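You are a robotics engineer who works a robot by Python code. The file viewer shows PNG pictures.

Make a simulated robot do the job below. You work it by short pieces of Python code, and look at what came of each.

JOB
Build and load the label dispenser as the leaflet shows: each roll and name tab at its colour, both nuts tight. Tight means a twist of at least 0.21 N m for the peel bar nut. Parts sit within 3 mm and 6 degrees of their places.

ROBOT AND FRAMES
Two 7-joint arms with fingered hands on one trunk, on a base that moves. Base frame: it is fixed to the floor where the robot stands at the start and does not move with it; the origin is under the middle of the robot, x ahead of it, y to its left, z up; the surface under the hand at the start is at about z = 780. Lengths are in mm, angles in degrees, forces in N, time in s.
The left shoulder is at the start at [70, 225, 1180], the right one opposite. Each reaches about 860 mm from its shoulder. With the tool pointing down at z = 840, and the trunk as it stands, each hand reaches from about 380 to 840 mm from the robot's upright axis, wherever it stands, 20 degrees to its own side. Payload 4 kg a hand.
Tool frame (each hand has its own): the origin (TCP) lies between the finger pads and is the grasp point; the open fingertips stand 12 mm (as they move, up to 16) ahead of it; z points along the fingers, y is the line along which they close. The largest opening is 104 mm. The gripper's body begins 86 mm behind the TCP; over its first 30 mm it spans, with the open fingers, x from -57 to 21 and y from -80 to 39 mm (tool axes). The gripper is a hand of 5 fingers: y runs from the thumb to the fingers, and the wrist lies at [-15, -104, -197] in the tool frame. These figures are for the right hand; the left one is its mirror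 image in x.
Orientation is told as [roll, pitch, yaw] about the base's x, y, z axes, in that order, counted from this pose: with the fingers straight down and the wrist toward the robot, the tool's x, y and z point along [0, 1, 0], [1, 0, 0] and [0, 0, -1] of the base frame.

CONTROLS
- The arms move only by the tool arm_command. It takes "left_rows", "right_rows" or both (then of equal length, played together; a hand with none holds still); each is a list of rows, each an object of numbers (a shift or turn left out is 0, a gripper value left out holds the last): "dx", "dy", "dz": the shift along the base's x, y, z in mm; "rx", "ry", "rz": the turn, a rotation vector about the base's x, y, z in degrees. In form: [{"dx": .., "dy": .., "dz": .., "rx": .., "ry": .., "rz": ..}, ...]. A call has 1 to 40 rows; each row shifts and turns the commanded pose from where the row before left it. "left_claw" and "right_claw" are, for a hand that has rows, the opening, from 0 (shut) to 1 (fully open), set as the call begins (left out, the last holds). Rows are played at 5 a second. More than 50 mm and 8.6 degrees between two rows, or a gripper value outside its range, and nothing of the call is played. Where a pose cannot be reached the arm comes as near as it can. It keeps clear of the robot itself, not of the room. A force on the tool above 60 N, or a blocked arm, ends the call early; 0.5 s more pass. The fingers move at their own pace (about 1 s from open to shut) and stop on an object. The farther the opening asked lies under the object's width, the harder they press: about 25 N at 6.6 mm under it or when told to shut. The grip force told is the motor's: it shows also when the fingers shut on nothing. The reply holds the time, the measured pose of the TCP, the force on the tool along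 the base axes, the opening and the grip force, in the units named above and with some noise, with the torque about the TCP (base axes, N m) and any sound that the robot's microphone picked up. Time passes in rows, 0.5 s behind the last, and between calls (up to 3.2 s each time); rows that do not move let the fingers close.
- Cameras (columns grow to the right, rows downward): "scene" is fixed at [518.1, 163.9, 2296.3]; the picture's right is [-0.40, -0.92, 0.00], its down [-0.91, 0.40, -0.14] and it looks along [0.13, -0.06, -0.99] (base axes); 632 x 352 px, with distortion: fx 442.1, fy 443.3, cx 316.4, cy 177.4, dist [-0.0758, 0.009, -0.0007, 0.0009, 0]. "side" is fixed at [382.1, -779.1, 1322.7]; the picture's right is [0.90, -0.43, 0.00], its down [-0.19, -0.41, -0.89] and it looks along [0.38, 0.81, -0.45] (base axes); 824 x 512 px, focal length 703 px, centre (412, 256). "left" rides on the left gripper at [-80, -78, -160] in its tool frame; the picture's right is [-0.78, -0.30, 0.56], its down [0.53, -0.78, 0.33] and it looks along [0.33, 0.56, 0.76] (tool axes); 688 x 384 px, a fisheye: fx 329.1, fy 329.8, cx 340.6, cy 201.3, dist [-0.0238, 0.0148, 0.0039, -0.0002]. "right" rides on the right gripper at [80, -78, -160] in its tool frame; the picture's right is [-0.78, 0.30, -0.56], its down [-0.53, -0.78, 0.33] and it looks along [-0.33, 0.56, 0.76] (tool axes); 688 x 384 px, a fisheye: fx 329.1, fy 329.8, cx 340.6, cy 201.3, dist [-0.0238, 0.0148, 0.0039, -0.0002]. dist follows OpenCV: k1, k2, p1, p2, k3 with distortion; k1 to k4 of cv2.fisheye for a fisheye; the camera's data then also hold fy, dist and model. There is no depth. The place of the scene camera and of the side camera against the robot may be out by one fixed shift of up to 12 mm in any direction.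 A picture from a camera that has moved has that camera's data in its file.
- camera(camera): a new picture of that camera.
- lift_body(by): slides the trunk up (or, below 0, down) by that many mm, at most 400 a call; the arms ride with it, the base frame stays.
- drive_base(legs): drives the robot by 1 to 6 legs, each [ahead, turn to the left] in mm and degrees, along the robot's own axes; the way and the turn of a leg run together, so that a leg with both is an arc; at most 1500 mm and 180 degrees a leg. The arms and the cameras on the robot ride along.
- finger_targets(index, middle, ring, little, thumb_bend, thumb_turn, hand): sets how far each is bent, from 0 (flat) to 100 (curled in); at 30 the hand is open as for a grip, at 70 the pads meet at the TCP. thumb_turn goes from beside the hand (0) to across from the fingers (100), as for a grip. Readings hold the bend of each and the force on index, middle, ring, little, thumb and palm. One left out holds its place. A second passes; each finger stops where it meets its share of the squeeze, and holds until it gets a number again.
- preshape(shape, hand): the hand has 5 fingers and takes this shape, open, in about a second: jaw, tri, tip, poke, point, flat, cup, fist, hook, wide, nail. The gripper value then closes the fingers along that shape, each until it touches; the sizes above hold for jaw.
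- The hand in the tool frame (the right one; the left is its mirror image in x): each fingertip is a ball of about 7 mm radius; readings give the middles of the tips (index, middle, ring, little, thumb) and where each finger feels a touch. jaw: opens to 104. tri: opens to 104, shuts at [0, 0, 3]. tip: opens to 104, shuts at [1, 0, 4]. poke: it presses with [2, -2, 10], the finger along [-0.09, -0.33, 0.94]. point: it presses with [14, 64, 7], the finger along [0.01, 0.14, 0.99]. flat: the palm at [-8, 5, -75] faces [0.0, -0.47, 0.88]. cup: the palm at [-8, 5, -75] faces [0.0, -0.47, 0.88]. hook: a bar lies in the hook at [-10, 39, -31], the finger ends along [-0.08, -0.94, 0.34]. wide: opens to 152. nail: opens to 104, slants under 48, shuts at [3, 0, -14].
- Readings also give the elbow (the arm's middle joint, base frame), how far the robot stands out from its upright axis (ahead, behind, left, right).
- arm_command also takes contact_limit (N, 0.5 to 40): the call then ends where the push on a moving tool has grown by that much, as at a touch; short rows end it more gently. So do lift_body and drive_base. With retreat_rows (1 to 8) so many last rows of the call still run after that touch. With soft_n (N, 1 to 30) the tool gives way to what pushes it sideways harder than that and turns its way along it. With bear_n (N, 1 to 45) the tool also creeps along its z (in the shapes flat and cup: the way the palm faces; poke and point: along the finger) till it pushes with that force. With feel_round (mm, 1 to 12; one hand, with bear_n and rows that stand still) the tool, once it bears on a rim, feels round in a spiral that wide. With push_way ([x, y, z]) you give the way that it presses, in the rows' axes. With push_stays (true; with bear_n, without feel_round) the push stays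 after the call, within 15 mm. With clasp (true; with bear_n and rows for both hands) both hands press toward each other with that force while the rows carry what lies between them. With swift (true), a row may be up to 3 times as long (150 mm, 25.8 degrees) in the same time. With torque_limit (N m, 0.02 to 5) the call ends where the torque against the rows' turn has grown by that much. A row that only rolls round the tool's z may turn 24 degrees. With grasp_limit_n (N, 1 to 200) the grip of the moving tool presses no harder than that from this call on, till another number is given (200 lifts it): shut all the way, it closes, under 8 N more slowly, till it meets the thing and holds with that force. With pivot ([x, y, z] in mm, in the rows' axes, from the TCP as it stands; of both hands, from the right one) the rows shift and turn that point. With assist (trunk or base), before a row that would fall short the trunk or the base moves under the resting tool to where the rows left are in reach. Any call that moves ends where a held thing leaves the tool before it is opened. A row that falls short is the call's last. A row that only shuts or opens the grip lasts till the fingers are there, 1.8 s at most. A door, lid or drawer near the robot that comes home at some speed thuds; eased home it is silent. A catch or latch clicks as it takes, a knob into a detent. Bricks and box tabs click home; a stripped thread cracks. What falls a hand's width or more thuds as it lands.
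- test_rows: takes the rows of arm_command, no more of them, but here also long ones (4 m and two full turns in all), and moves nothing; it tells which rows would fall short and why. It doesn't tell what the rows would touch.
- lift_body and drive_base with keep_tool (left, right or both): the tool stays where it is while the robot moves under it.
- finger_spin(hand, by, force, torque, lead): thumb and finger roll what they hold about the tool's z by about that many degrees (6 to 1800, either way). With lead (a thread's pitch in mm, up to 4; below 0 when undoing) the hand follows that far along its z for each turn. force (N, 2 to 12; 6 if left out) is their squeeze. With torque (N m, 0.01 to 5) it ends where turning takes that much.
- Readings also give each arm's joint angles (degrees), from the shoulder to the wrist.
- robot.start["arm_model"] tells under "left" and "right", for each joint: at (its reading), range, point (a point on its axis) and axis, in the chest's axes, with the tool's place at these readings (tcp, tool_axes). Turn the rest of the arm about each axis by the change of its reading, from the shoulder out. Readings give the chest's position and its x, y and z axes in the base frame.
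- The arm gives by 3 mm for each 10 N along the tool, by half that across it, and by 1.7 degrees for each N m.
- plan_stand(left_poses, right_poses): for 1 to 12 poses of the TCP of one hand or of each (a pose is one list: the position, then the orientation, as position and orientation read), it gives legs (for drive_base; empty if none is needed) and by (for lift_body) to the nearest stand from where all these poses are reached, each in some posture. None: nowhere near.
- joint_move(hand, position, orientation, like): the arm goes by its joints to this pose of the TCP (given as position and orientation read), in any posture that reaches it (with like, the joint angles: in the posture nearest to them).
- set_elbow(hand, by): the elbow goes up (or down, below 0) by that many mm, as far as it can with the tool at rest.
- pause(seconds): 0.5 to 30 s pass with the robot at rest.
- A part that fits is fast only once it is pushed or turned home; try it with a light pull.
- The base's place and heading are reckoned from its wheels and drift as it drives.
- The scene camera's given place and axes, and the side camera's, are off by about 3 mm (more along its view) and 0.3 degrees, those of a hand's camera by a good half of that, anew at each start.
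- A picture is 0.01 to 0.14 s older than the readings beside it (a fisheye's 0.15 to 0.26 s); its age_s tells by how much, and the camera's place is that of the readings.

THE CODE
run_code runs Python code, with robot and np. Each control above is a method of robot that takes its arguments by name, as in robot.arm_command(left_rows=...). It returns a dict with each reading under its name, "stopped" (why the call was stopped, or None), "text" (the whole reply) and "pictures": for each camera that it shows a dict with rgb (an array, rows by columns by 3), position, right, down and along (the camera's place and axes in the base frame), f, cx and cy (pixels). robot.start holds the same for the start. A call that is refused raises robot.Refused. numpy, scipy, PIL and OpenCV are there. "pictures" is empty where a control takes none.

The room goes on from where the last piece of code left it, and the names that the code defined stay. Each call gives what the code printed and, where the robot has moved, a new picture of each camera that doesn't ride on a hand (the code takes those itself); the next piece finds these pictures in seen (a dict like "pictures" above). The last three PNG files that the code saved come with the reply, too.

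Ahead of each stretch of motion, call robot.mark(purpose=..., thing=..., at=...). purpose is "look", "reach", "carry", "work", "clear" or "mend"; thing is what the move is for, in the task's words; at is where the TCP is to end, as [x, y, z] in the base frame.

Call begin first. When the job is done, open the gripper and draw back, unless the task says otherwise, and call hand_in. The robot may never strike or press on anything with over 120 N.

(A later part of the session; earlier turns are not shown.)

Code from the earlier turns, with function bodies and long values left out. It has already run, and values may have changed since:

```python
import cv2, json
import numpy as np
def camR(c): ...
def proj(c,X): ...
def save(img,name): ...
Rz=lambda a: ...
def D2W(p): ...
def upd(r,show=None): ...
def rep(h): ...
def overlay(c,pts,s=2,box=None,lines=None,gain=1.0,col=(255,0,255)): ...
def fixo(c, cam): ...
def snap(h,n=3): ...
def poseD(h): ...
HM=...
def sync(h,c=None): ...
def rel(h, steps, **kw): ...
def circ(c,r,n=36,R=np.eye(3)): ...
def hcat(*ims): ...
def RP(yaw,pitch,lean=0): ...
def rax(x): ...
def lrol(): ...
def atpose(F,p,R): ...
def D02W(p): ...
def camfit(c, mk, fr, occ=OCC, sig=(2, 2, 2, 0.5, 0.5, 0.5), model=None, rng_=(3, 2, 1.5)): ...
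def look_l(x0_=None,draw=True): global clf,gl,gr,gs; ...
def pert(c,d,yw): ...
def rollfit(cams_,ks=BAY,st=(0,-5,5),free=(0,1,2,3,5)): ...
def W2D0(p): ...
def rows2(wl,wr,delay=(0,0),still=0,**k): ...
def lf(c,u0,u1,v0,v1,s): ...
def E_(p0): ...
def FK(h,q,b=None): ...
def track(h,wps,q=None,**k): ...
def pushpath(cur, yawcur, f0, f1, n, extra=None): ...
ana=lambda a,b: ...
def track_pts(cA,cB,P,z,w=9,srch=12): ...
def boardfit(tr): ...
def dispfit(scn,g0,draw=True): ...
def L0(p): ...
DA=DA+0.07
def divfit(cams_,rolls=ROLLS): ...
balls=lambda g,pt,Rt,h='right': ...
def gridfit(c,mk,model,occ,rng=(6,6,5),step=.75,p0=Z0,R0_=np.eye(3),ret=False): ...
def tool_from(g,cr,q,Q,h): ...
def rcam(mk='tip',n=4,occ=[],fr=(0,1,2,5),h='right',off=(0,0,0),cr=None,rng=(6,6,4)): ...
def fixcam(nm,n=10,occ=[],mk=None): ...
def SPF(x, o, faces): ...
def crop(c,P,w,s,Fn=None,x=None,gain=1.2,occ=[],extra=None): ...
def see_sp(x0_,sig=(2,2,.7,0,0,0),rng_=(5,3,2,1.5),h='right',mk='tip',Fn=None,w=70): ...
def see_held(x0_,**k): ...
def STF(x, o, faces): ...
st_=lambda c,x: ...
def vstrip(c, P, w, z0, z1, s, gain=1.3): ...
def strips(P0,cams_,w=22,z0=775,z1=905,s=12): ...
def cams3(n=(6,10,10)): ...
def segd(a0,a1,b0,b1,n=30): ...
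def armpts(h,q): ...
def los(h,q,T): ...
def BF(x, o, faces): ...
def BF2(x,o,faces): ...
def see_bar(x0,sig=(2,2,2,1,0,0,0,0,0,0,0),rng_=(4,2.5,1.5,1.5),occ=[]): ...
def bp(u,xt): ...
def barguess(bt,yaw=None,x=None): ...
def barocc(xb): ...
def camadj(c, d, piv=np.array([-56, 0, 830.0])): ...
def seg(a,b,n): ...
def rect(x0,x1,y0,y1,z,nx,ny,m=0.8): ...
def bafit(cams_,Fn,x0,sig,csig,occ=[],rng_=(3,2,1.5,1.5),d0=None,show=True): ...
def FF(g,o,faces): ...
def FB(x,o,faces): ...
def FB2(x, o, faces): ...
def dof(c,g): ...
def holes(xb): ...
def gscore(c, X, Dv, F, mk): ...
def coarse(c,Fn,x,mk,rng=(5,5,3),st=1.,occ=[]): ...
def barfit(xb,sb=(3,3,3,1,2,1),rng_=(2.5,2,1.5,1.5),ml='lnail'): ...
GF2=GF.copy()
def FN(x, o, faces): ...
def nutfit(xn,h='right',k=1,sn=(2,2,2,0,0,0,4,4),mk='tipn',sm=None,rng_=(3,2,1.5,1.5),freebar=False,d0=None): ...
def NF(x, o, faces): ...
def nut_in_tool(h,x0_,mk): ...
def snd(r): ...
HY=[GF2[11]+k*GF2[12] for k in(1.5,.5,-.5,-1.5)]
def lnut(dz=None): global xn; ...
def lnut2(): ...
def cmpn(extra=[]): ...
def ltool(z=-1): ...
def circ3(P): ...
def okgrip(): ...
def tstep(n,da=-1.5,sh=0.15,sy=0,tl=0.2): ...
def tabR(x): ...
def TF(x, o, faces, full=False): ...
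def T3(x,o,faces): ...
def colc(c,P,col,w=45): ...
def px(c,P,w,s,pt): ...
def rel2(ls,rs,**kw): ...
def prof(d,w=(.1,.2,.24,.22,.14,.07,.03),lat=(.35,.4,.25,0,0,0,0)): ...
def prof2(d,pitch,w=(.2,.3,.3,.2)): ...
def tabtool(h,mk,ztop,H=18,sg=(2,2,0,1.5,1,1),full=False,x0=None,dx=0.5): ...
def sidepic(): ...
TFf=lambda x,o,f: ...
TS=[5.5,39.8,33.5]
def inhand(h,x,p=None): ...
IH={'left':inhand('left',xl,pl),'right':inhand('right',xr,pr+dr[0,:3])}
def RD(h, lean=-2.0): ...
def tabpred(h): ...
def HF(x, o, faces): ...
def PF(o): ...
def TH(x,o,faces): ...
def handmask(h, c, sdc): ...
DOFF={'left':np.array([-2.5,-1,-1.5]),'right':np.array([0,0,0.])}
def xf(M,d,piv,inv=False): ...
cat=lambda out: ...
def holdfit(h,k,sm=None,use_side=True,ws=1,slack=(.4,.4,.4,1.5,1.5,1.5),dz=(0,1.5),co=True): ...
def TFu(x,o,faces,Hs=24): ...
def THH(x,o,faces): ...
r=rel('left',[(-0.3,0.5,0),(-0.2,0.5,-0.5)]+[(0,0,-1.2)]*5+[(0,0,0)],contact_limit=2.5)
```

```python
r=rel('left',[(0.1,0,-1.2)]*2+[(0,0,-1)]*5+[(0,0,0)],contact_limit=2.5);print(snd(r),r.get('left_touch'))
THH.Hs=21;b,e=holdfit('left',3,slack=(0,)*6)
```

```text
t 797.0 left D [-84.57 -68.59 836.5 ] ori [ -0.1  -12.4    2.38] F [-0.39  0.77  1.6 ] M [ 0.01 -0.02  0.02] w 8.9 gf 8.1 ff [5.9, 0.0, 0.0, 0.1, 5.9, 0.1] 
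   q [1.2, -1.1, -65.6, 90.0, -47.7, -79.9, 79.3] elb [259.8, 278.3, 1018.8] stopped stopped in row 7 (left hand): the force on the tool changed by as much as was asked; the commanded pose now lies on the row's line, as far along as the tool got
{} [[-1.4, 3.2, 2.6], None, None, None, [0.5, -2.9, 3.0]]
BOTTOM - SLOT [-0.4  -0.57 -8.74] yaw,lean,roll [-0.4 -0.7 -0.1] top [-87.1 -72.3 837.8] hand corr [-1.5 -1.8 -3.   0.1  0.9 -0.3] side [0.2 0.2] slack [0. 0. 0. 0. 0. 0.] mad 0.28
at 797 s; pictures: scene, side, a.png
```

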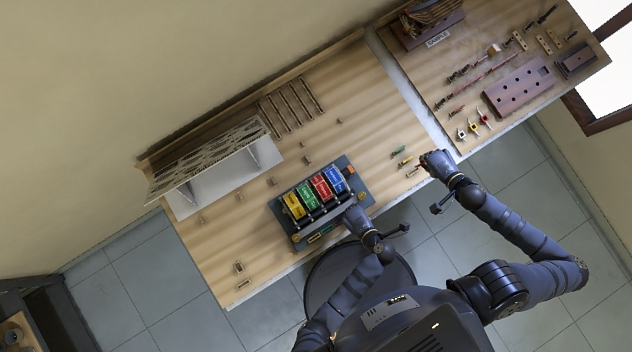

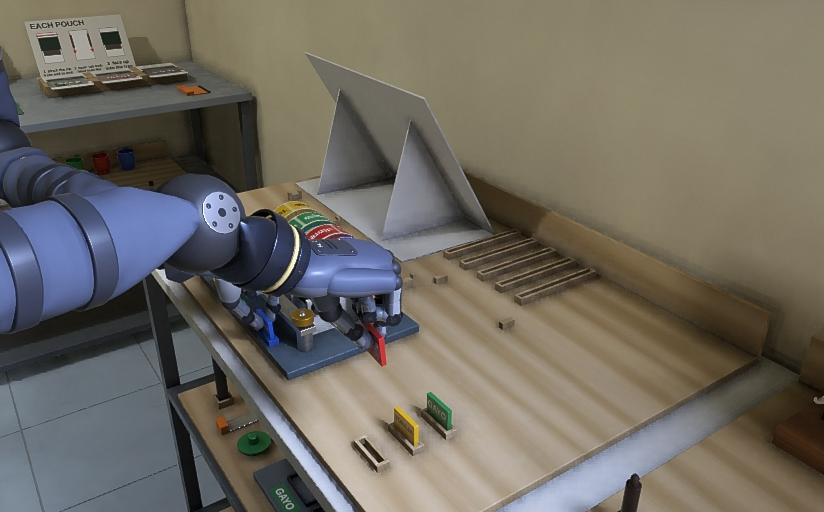

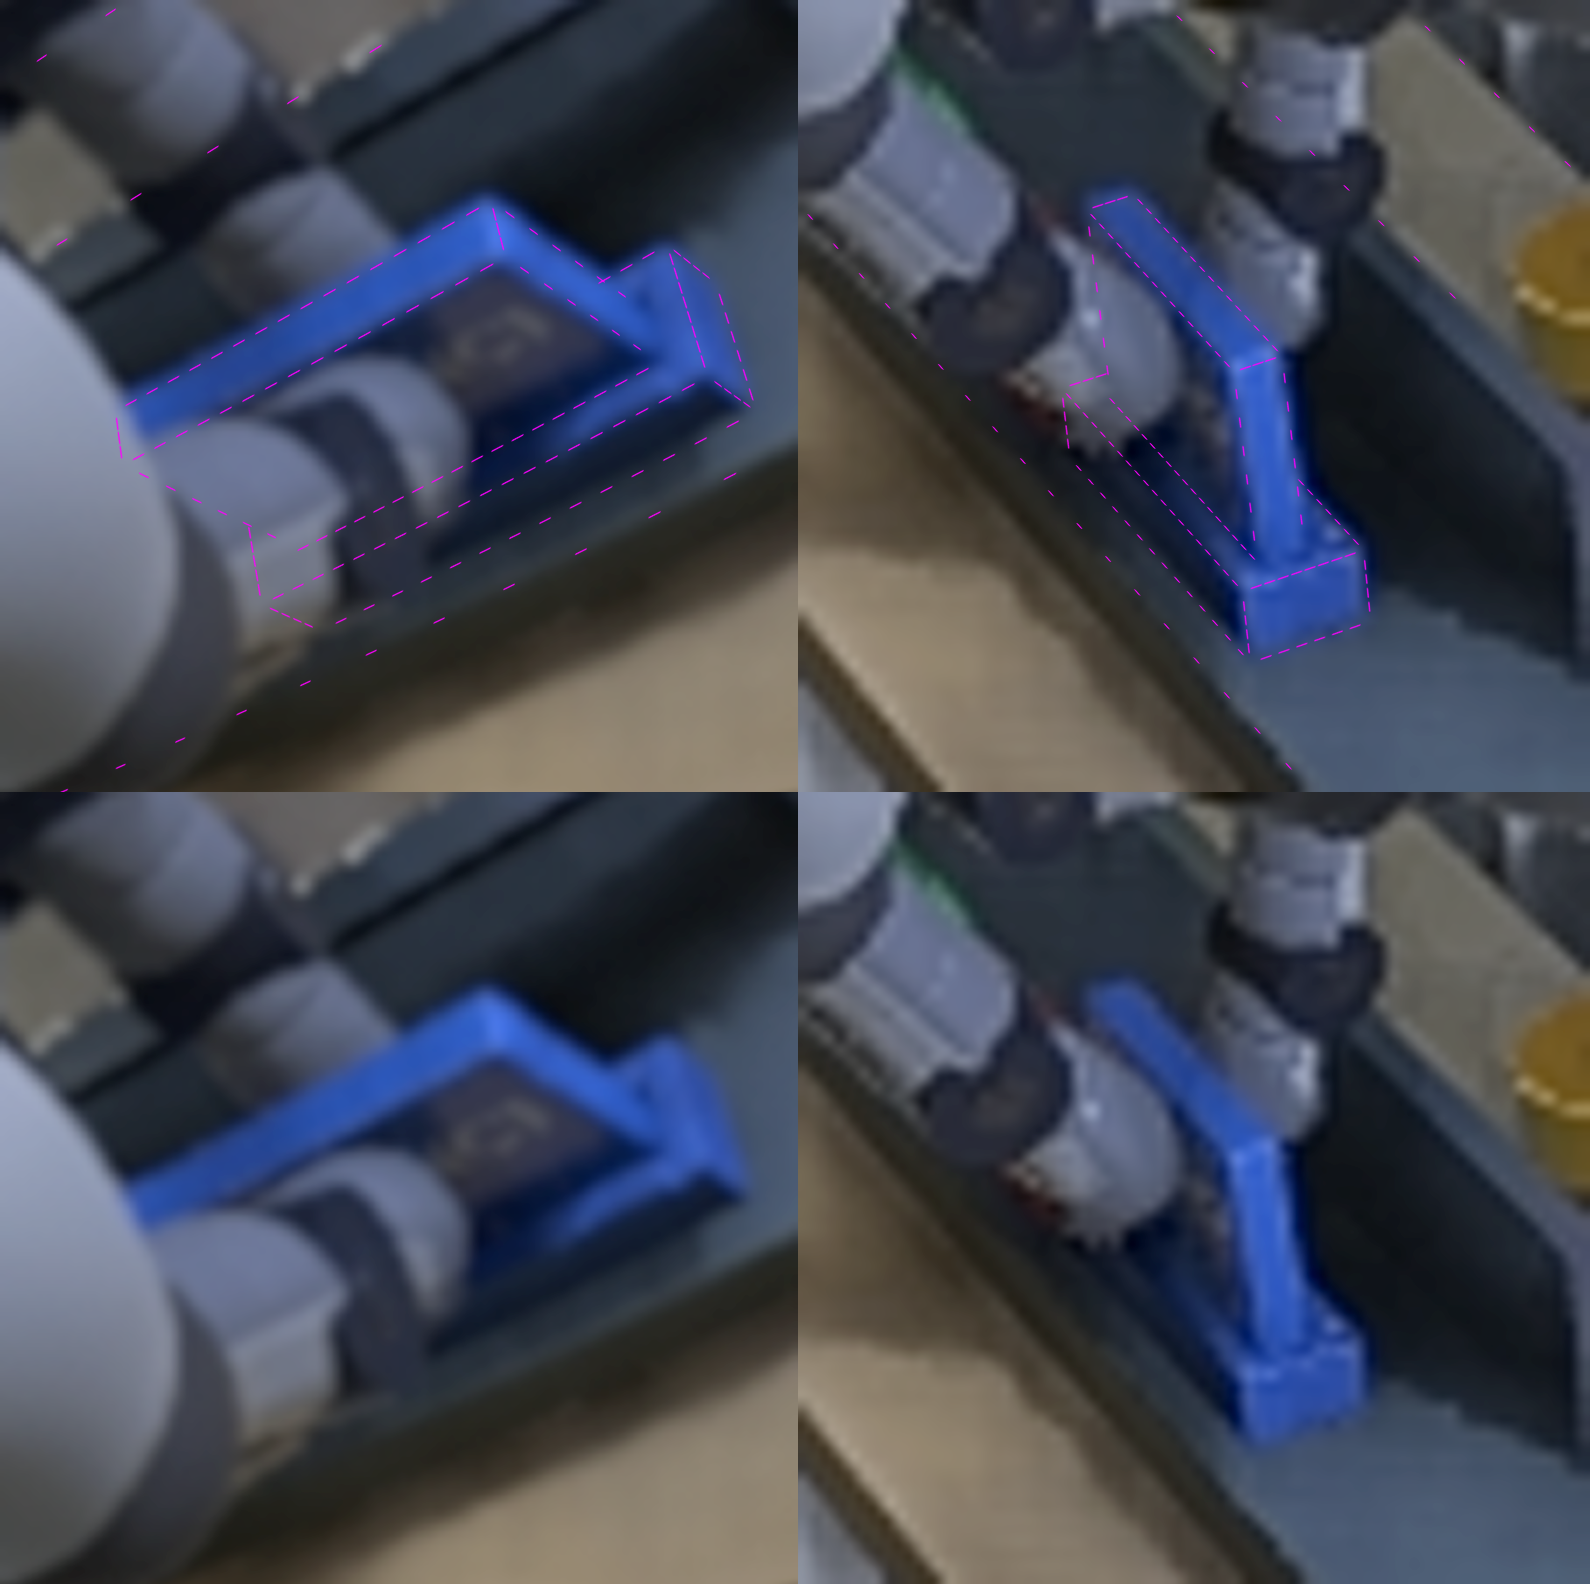

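```python
robot.mark(purpose='clear',thing='blue name tab',at=D2W([-90,340,950]).tolist())
r=rel('left',[(-1,0,0),(-1.2,0,0.3),(-0.3,0,2),(0,0,6),(0,0,10)],claw=0.19);print(snd(r))
DOFF['right']=np.array([-0.5,-1.5,1.5])
def tcp_for(h,k,above,lean=-2.):
    R=Rz(-DA)@RD(h,lean);Q=R@IH[h][1];top=np.array([GF2[10],HY[k],GF2[13]+above])-Q@[0,0,-TS[2]];return top-R@IH[h][0]-DOFF[h]
Pt=tcp_for('right',2,6);print(Pt)
robot.mark(purpose='carry',thing='red name tab',at=D2W(tcp_for('right',2,-9)).tolist())
rw=rows2([([-90,-60,895],None,25),([-95,200,935],RP(0,8),45),([-90,340,950],RP(0,5),35)],[([-90,-150,905],RD('right'),35),([Pt[0],Pt[1]-8,885],RD('right'),30),([Pt[0],Pt[1],872],RD('right'),14),(Pt,RD('right'),10)],delay=(0,3),still=2)
r=upd(robot.arm_command(**rw));rep('left');rep('right');print(snd(r))
cr=fixo(sync('right',snap('right',8)),'right');sd=sidepic();x=tabpred('right');Hc=np.array([-86.32,HY[2],815])
save(hcat(crop(cr,Hc+[0,0,10],64,7,TFf,x),crop(sd,Hc+[0,0,15],37,12,TFf,x)),'a.png');save(overlay(cr,None,2,(0,0,688,384),None,1.0),'b.png')
```

```text
t 798.5 left D [-87.81 -67.92 852.9 ] ori [ -0.1  -12.4    2.28] F [ 0.17 -0.93  0.3 ] M [ 0.01 -0.01  0.04] w 17.8 gf 0.1 ff [0.0, 0.0, 0.0, 0.0, 0.0, 0.0] 
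   q [0.7, -1.0, -65.6, 93.6, -47.8, -82.1, 76.8] elb [255.9, 277.5, 1016.5] stopped None
{}
[-89.75 -18.35 846.72]
t 802.7 left D [-91.53 339.72 953.4 ] ori [ 0.2  -5.4  -0.02] F [ 0.48 -0.17  0.4 ] M [0.01 0.01 0.  ] w 18.3 gf 0.0 ff [0.0, 0.0, 0.1, 0.0, 0.1, 0.0] 
   q [-32.5, 90.1, -30.5, 140.4, -18.0, -57.1, 107.0] elb [249.5, 630.7, 1332.8] stopped None
t 802.7 right D [-89.6  -18.64 848.5 ] ori [  1.4  -15.4   -2.62] F [0.57 0.42 0.2 ] M [ 0.02 -0.    0.  ] w 3.5 gf 8.0 ff [6.7, 0.0, 0.0, 0.1, 6.6, 0.0] 
   q [-17.7, 12.7, -45.3, 110.6, -44.2, -52.3, 56.4] elb [164.2, -206.4, 1032.7] stopped None
{}
at 803 s; pictures: scene, side, a.png, b.png
```

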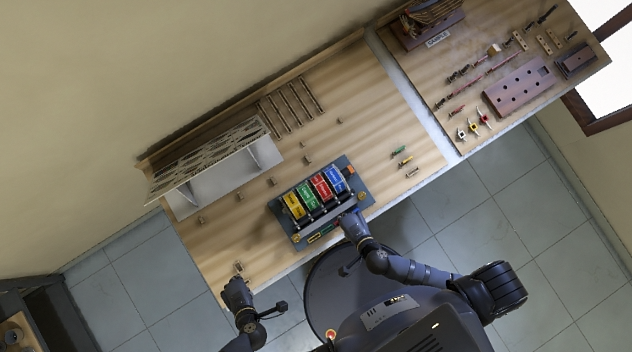

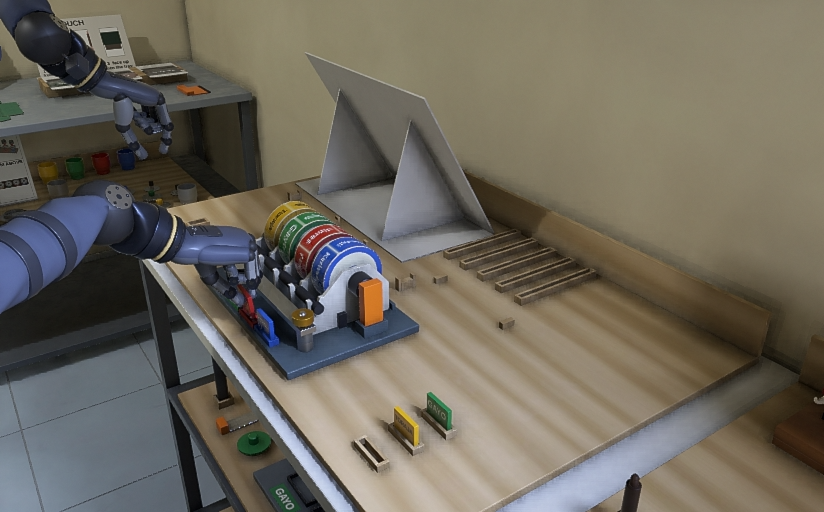

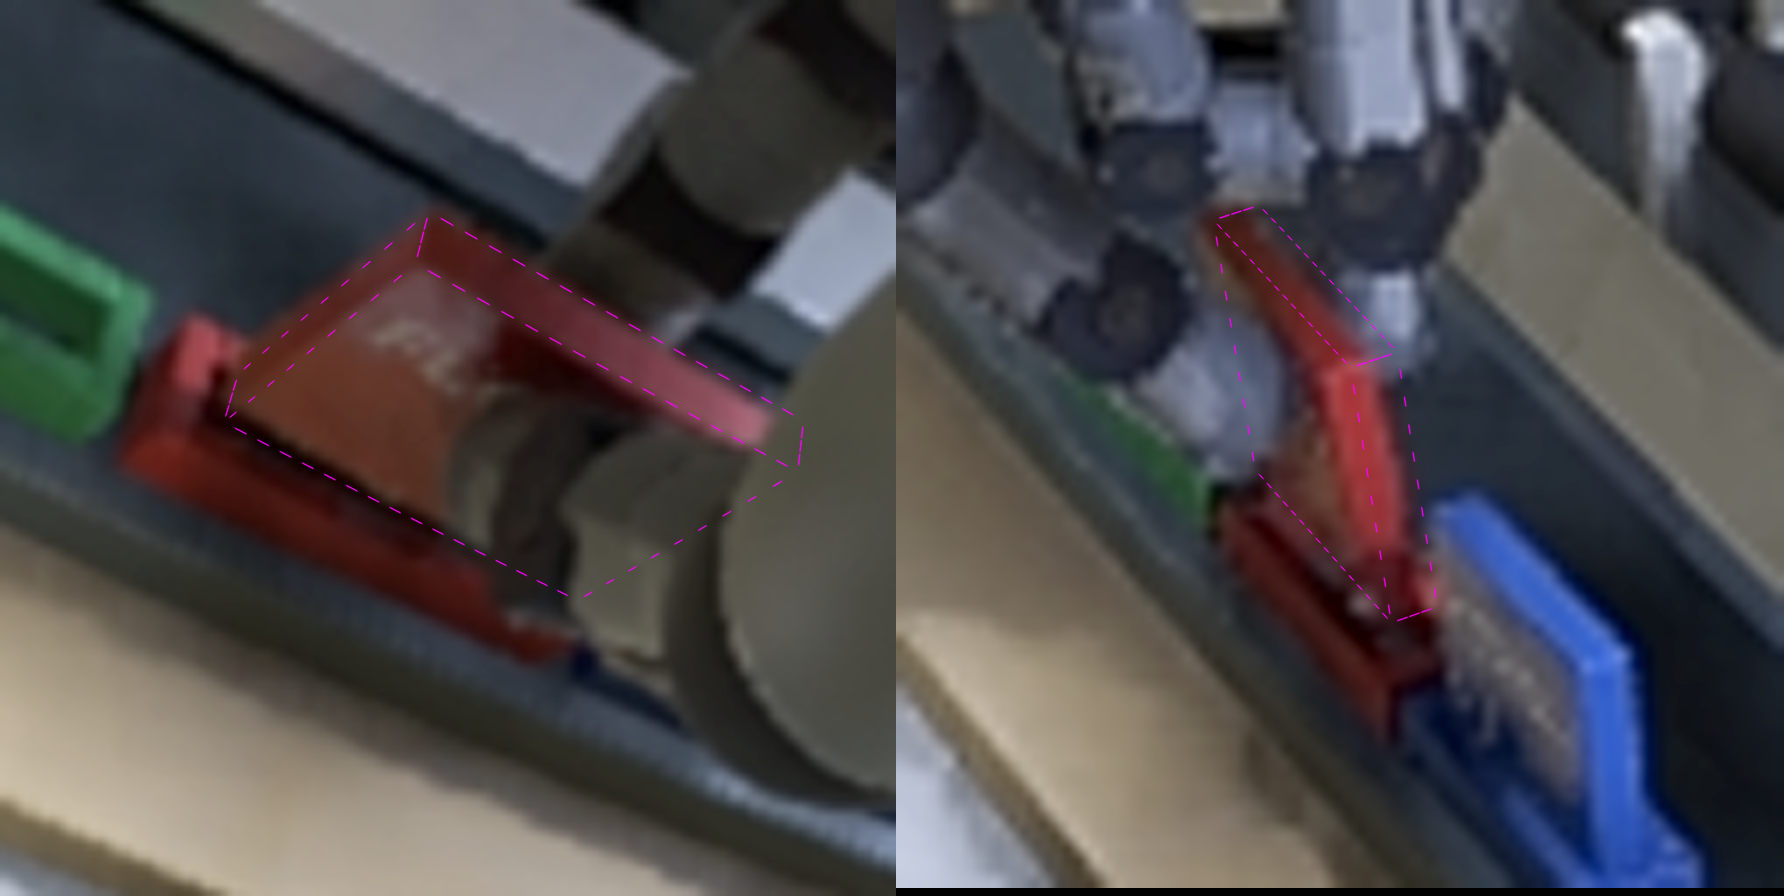

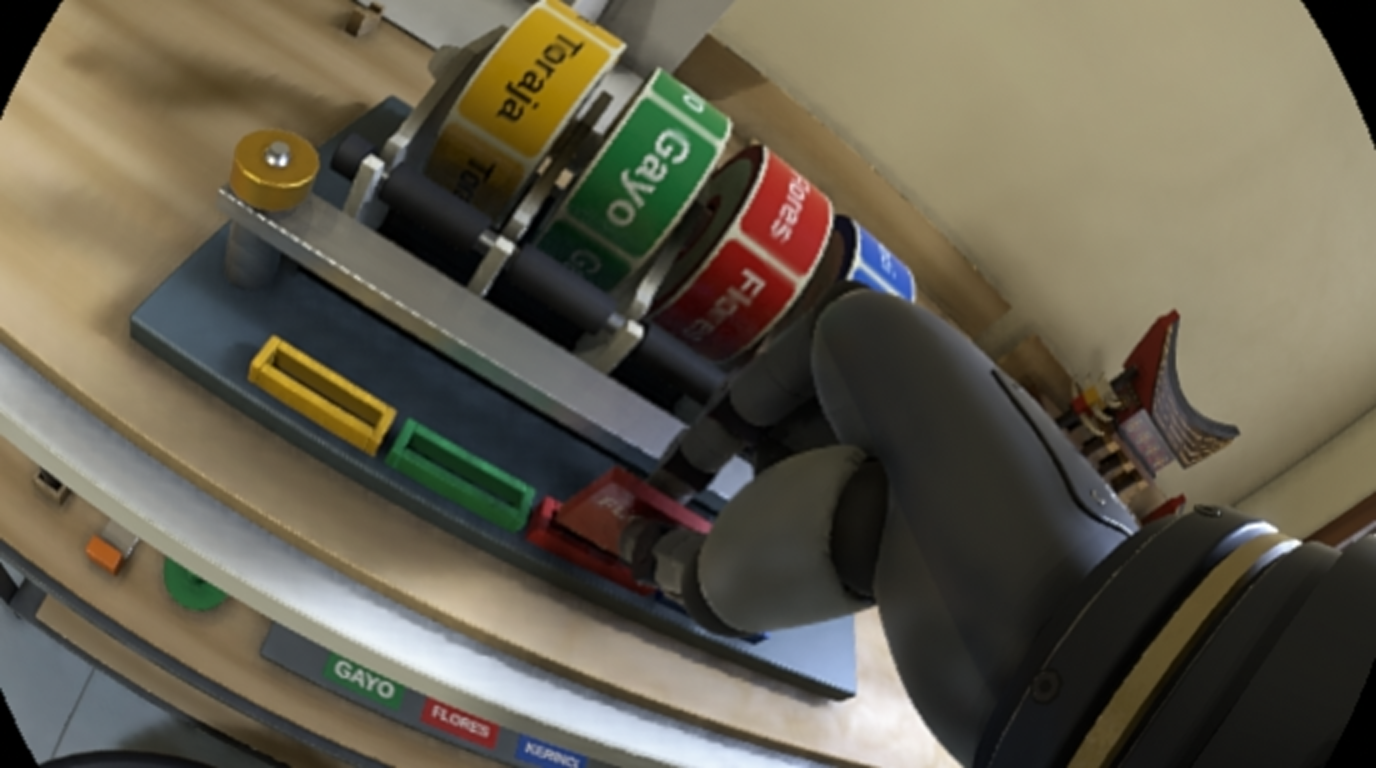

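```python
HM['rtab2']=np.array([(643,482),(700,410),(810,300),(860,280),(1376,500),(1376,768),(960,768),(870,610),(730,642),(680,602),(638,588),(615,545),(626,515),(660,518),(703,531),(713,520),(688,503)])/2
PLACED=[3]
def THH(x,o,faces):
    piv=np.r_[x[9:11],835.];X,Dv,F,m=TFu(x[:9],o,faces,THH.Hs);T=(X[m],Dv[m],F);W=HF(x[9:17],o,faces);d=x[17:23]
    if THH.Hs<30:
        q=W[0]-x[9:12];k=~((abs(q[:,0])<x[14]/2+.1)&(abs(q[:,2])<.1)&(abs(q[:,1])<x[15]/2+.1)&(q[:,0]>-x[14]/2+.1));W=(W[0][k],W[1][k],W[2])
    out=[W,PF(o)]
    for j in range(4):
        if abs(HY[j]-x[10])>20:
            a=HF(np.r_[x[9],HY[j],x[11:17]],o,faces);Fo=TF(np.r_[x[9],HY[j],838,0,0,0,7.5,42,26],o,faces,True)[2] if j in PLACED else []
            out.append((a[0][::2],a[1][::2],a[2]+Fo))
    W=cat(out)
    if o[1]<-600: return cat([xf(T,d,piv),xf(W,np.r_[x[23],0,x[24],0,0,0],piv)])
    return cat([T,xf(W,d,piv,True)])
def handmask(h,c,sdc):
    p,R=poseD(h);S=[([0,-9,3],9.5),([0,-24,-11],11),([0,-45,-45],14),([0,-60,-110],40),([-10,-5,-45],16),([-15,25,-40],16),([-15,25,-100],30)];U=[]
    for q,r_ in S[:4]: U.append(proj(sdc,D2W(circ(p+R@np.array(q)+DOFF[h],r_,R=Rz(-DA)@camR(sdc).T))))
    return cv2.convexHull(np.vstack(U).astype(np.float32))[:,0]
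THH.Hs=40;b,e=holdfit('right',2,slack=(.3,.3,.3,1,1,1));b,e=holdfit('right',2,slack=(.3,.3,0,1,1,1),use_side=False);b,e=holdfit('right',2,slack=(.3,.3,0,1,1,1))
```

```text
BOTTOM - SLOT [-2.61  1.32  5.25] yaw,lean,roll [-1.1 -3.7  1.8] top [-91.1 -18.8 851.8] hand corr [-1.9 -0.2 -0.6 -0.2  1.2 -0.3] side [ 0.4 -0.3] slack [-1.1  0.4  0.8 -0.6 -2.7  1.8] mad 0.24
BOTTOM - SLOT [-1.96  1.16  4.37] yaw,lean,roll [-0.9 -3.6  2.1] top [-90.4 -19.2 850.9] hand corr [-1.8 -0.2 -0.7 -0.2  1.1 -0.3] side [0. 0.] slack [-0.4  0.   0.  -0.4 -2.6  2.2] mad 0.24
BOTTOM - SLOT [-2.31  1.07  4.62] yaw,lean,roll [-1.5 -3.5  1.7] top [-90.7 -19.  851.1] hand corr [-2.1 -0.2 -0.4 -0.2  1.  -0.4] side [ 0.4 -0.3] slack [-0.5  0.1  0.  -1.  -2.4  1.8] mad 0.25
at 803 s; pictures: a.png
```

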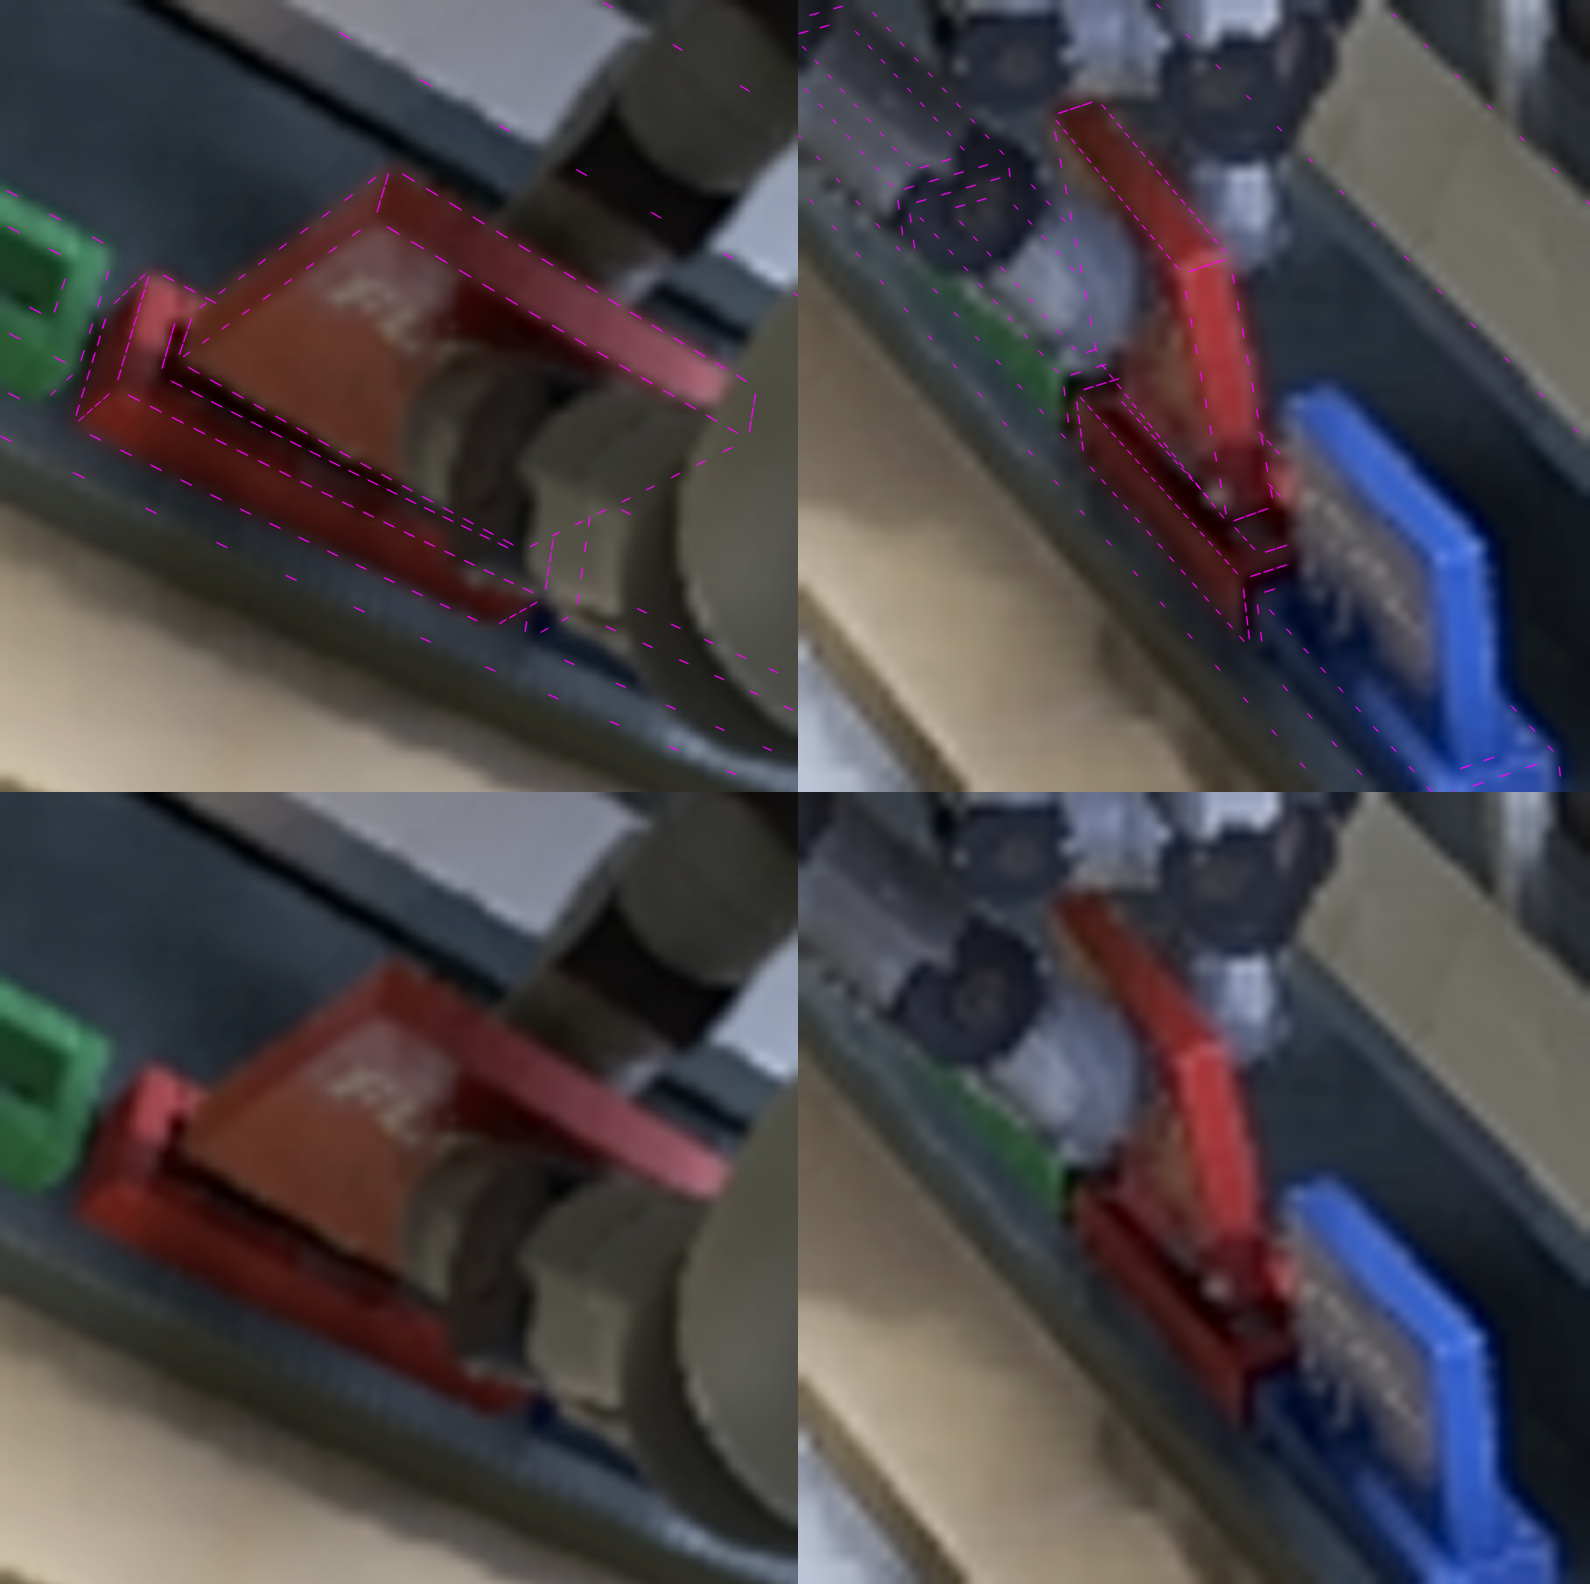

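```python
def trim(h,b,e,above,lean=-2.,n=3,**kw):
    p,R=poseD(h);pv=R@(IH[h][0]+IH[h][1]@[0,0,-TS[2]]);d=np.array([-b[0],-b[1],above-b[2]]);w=np.array([-e[2],lean-e[1],-e[0]])*.8
    return rel(h,[tuple(np.r_[d,w]/n)]*n+[(0,0,0)]*2,pivot=(Rz(DA)@pv).tolist(),**kw)
IH['right']=inhand('right',holdfit.x[:9]);DOFF['right']=np.array([-1.9,-0.2,-0.5])
r=trim('right',np.array([-2.4,1.2,4.9]),np.array([-1.2,-3.6,1.8]),2.0)
THH.Hs=26;b,e=holdfit('right',2,slack=(0,)*6,use_side=False);b,e=holdfit('right',2,slack=(0,)*6)
```

```text
t 803.8 right D [-86.67 -20.08 844.3 ] ori [ -0.   -14.    -1.52] F [ 0.31 -0.65 -0.7 ] M [0.01 0.01 0.  ] w 3.5 gf 7.6 ff [6.7, 0.1, 0.0, 0.1, 6.7, 0.1] 
   q [-16.1, 12.3, -45.5, 110.0, -41.9, -53.8, 53.7] elb [176.7, -208.3, 1028.7] stopped None
BOTTOM - SLOT [1.88 0.32 1.51] yaw,lean,roll [-0.6 -2.   0.4] top [-85.6 -19.1 848.1] hand corr [-0.8 -0.6  0.7 -0.3  1.  -0.4] side [0. 0.] slack [0. 0. 0. 0. 0. 0.] mad 0.26
BOTTOM - SLOT [1.82 0.32 1.52] yaw,lean,roll [-0.6 -2.7  0.4] top [-86.1 -19.  848.1] hand corr [-1.1 -0.6  0.7 -0.4  0.4 -0.4] side [ 0.6 -0.4] slack [0. 0. 0. 0. 0. 0.] mad 0.24
at 804 s; pictures: scene, side, a.png
```

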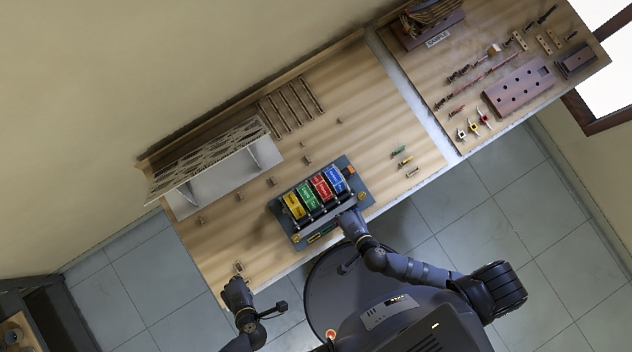

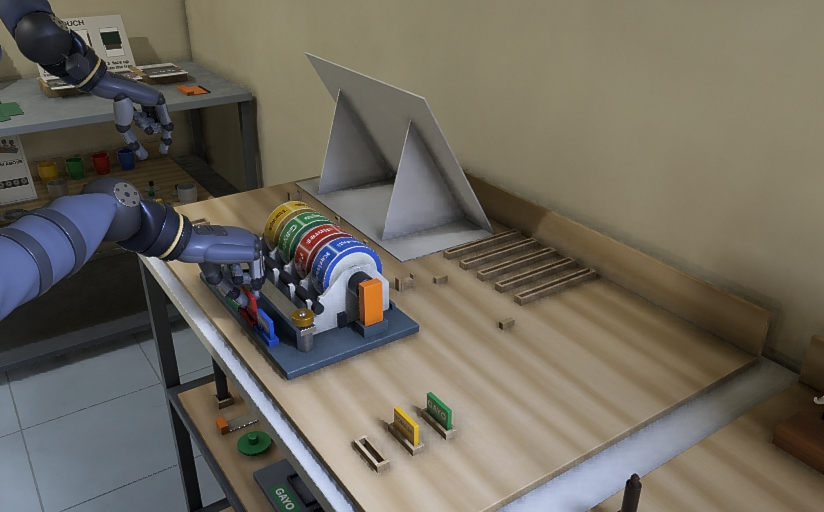

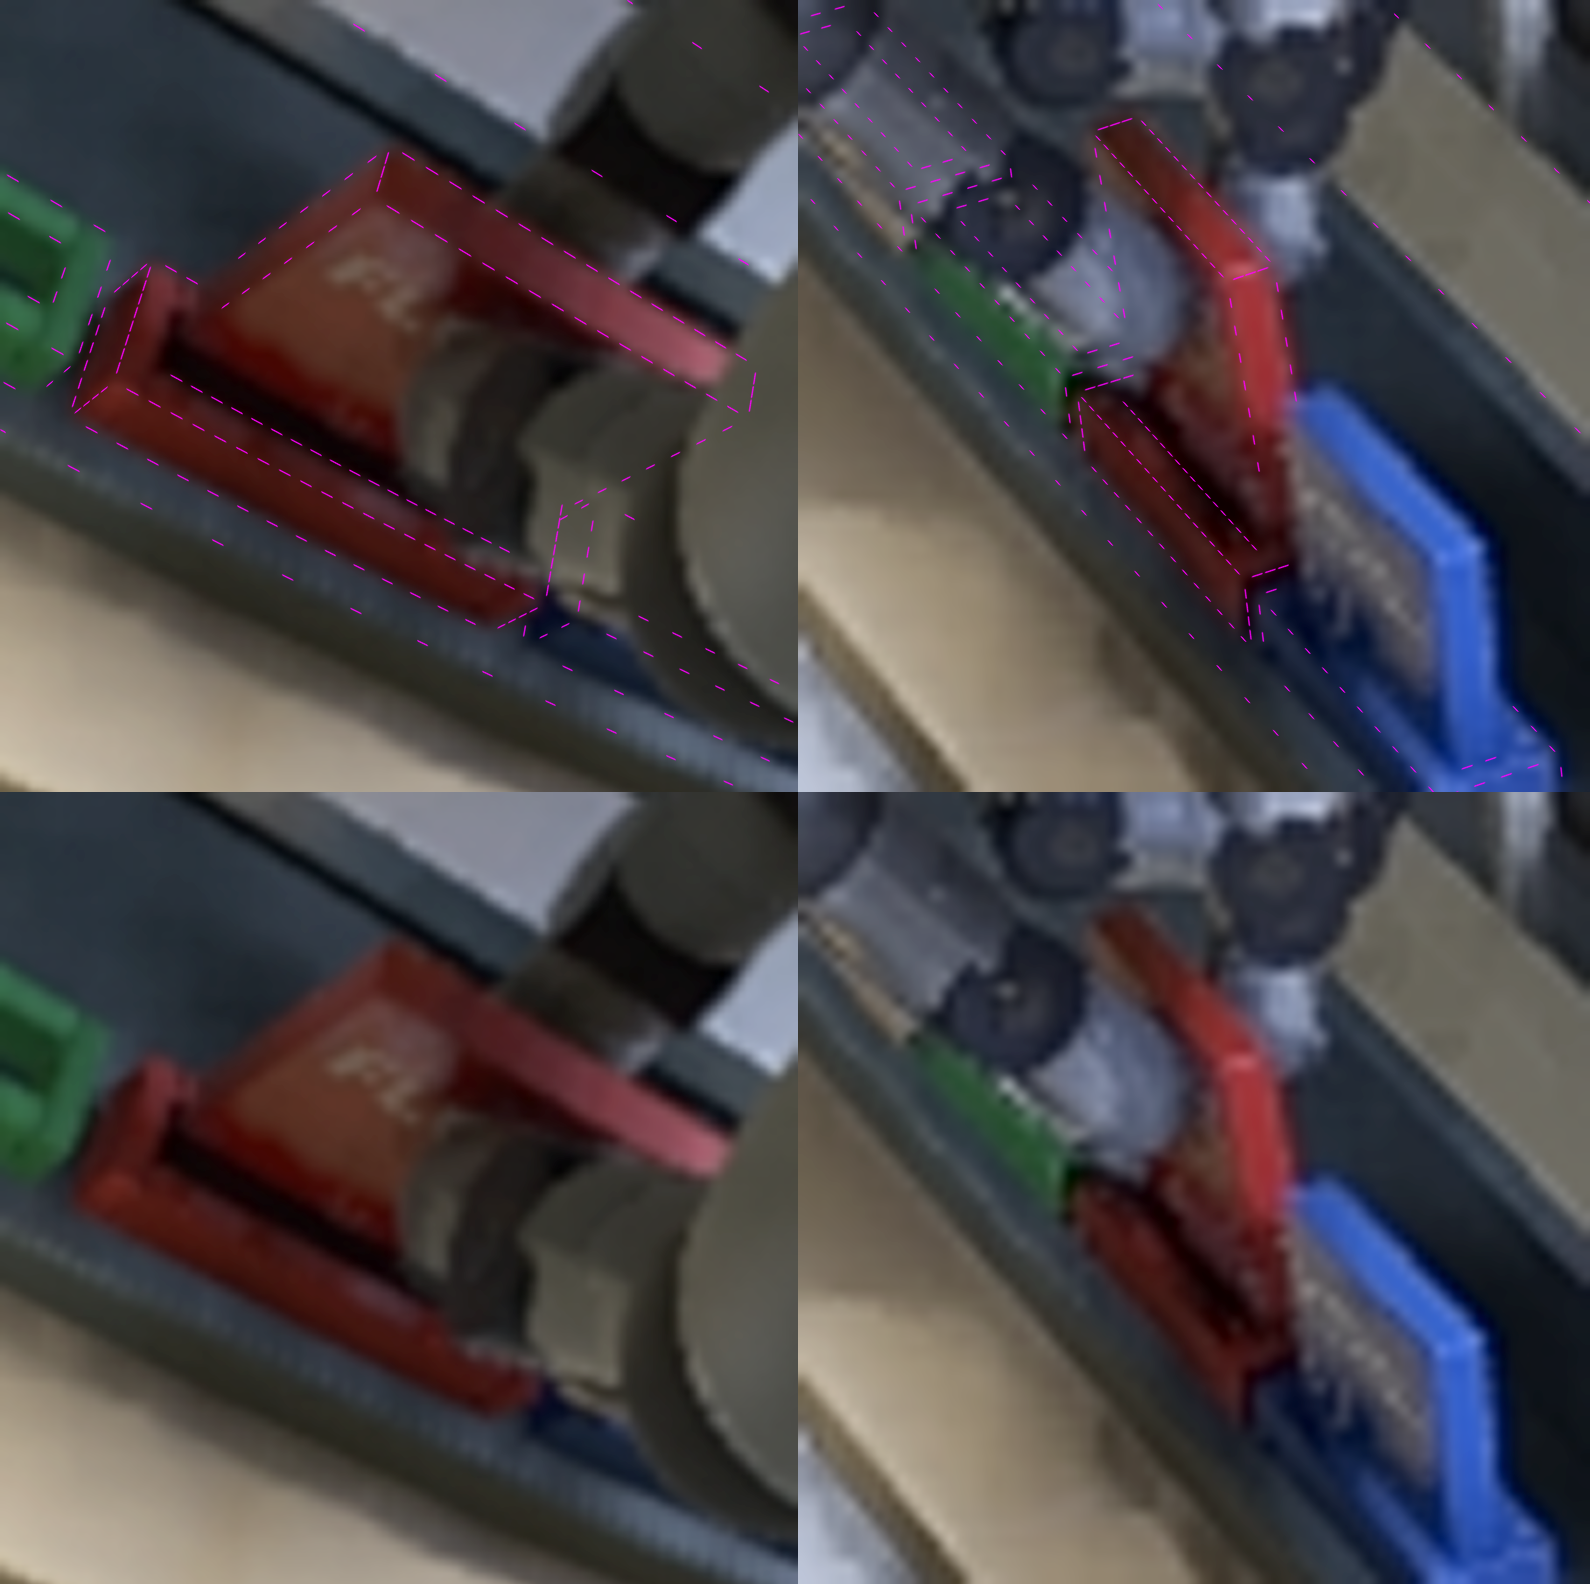

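```python
r=rel('right',[(-0.7,-0.1,0),(-0.6,-0.1,-0.2),(0,0,0)])
b,e=holdfit('right',2,slack=(0,)*6)
if max(abs(b[0]),abs(b[1]))<0.65:
    r=rel('right',[(-b[0]*.4,-b[1]*.4,-1)]+[(0,0,-1.2)]*5+[(0,0,0)],contact_limit=2.5);print(snd(r),r.get('right_touch'))
    b,e=holdfit('right',2,slack=(0,)*6)
```

```text
t 804.5 right D [-87.59 -20.15 844.3 ] ori [  0.1  -14.    -1.52] F [ 0.99 -0.14 -0.5 ] M [ 0.02 -0.02 -0.01] w 3.5 gf 7.9 ff [6.7, 0.1, 0.0, 0.0, 6.8, 0.0] 
   q [-16.4, 12.4, -45.5, 110.2, -42.1, -53.8, 53.8] elb [168.5, -206.3, 1032.6] stopped None
BOTTOM - SLOT [0.08 0.21 1.59] yaw,lean,roll [-0.7 -2.7  0.4] top [-87.8 -19.2 848.1] hand corr [-0.7 -0.5  0.8 -0.2  0.2 -0.4] side [ 0.7 -0.4] slack [0. 0. 0. 0. 0. 0.] mad 0.25
t 806.2 right D [-87.98 -18.67 837.8 ] ori [ -0.   -14.    -1.52] F [ 0.21  0.78 -0.3 ] M [-0.   -0.02 -0.02] w 3.5 gf 7.7 ff [6.8, 0.0, 0.1, 0.0, 6.5, 0.0] 
   q [-16.5, 12.1, -45.4, 108.7, -42.9, -52.7, 54.8] elb [172.2, -206.0, 1033.1] stopped None
{} [[0.3, 3.7, 4.0], None, None, None, [1.2, -1.5, 4.8]]
BOTTOM - SLOT [-0.49  1.24 -5.6 ] yaw,lean,roll [-0.6 -2.2  0.5] top [-88.1 -18.2 841. ] hand corr [-1.3 -1.3  0.2 -0.2  0.9 -0.4] side [ 0.6 -0.5] slack [0. 0. 0. 0. 0. 0.] mad 0.23
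at 806 s; pictures: scene, side, a.png
```

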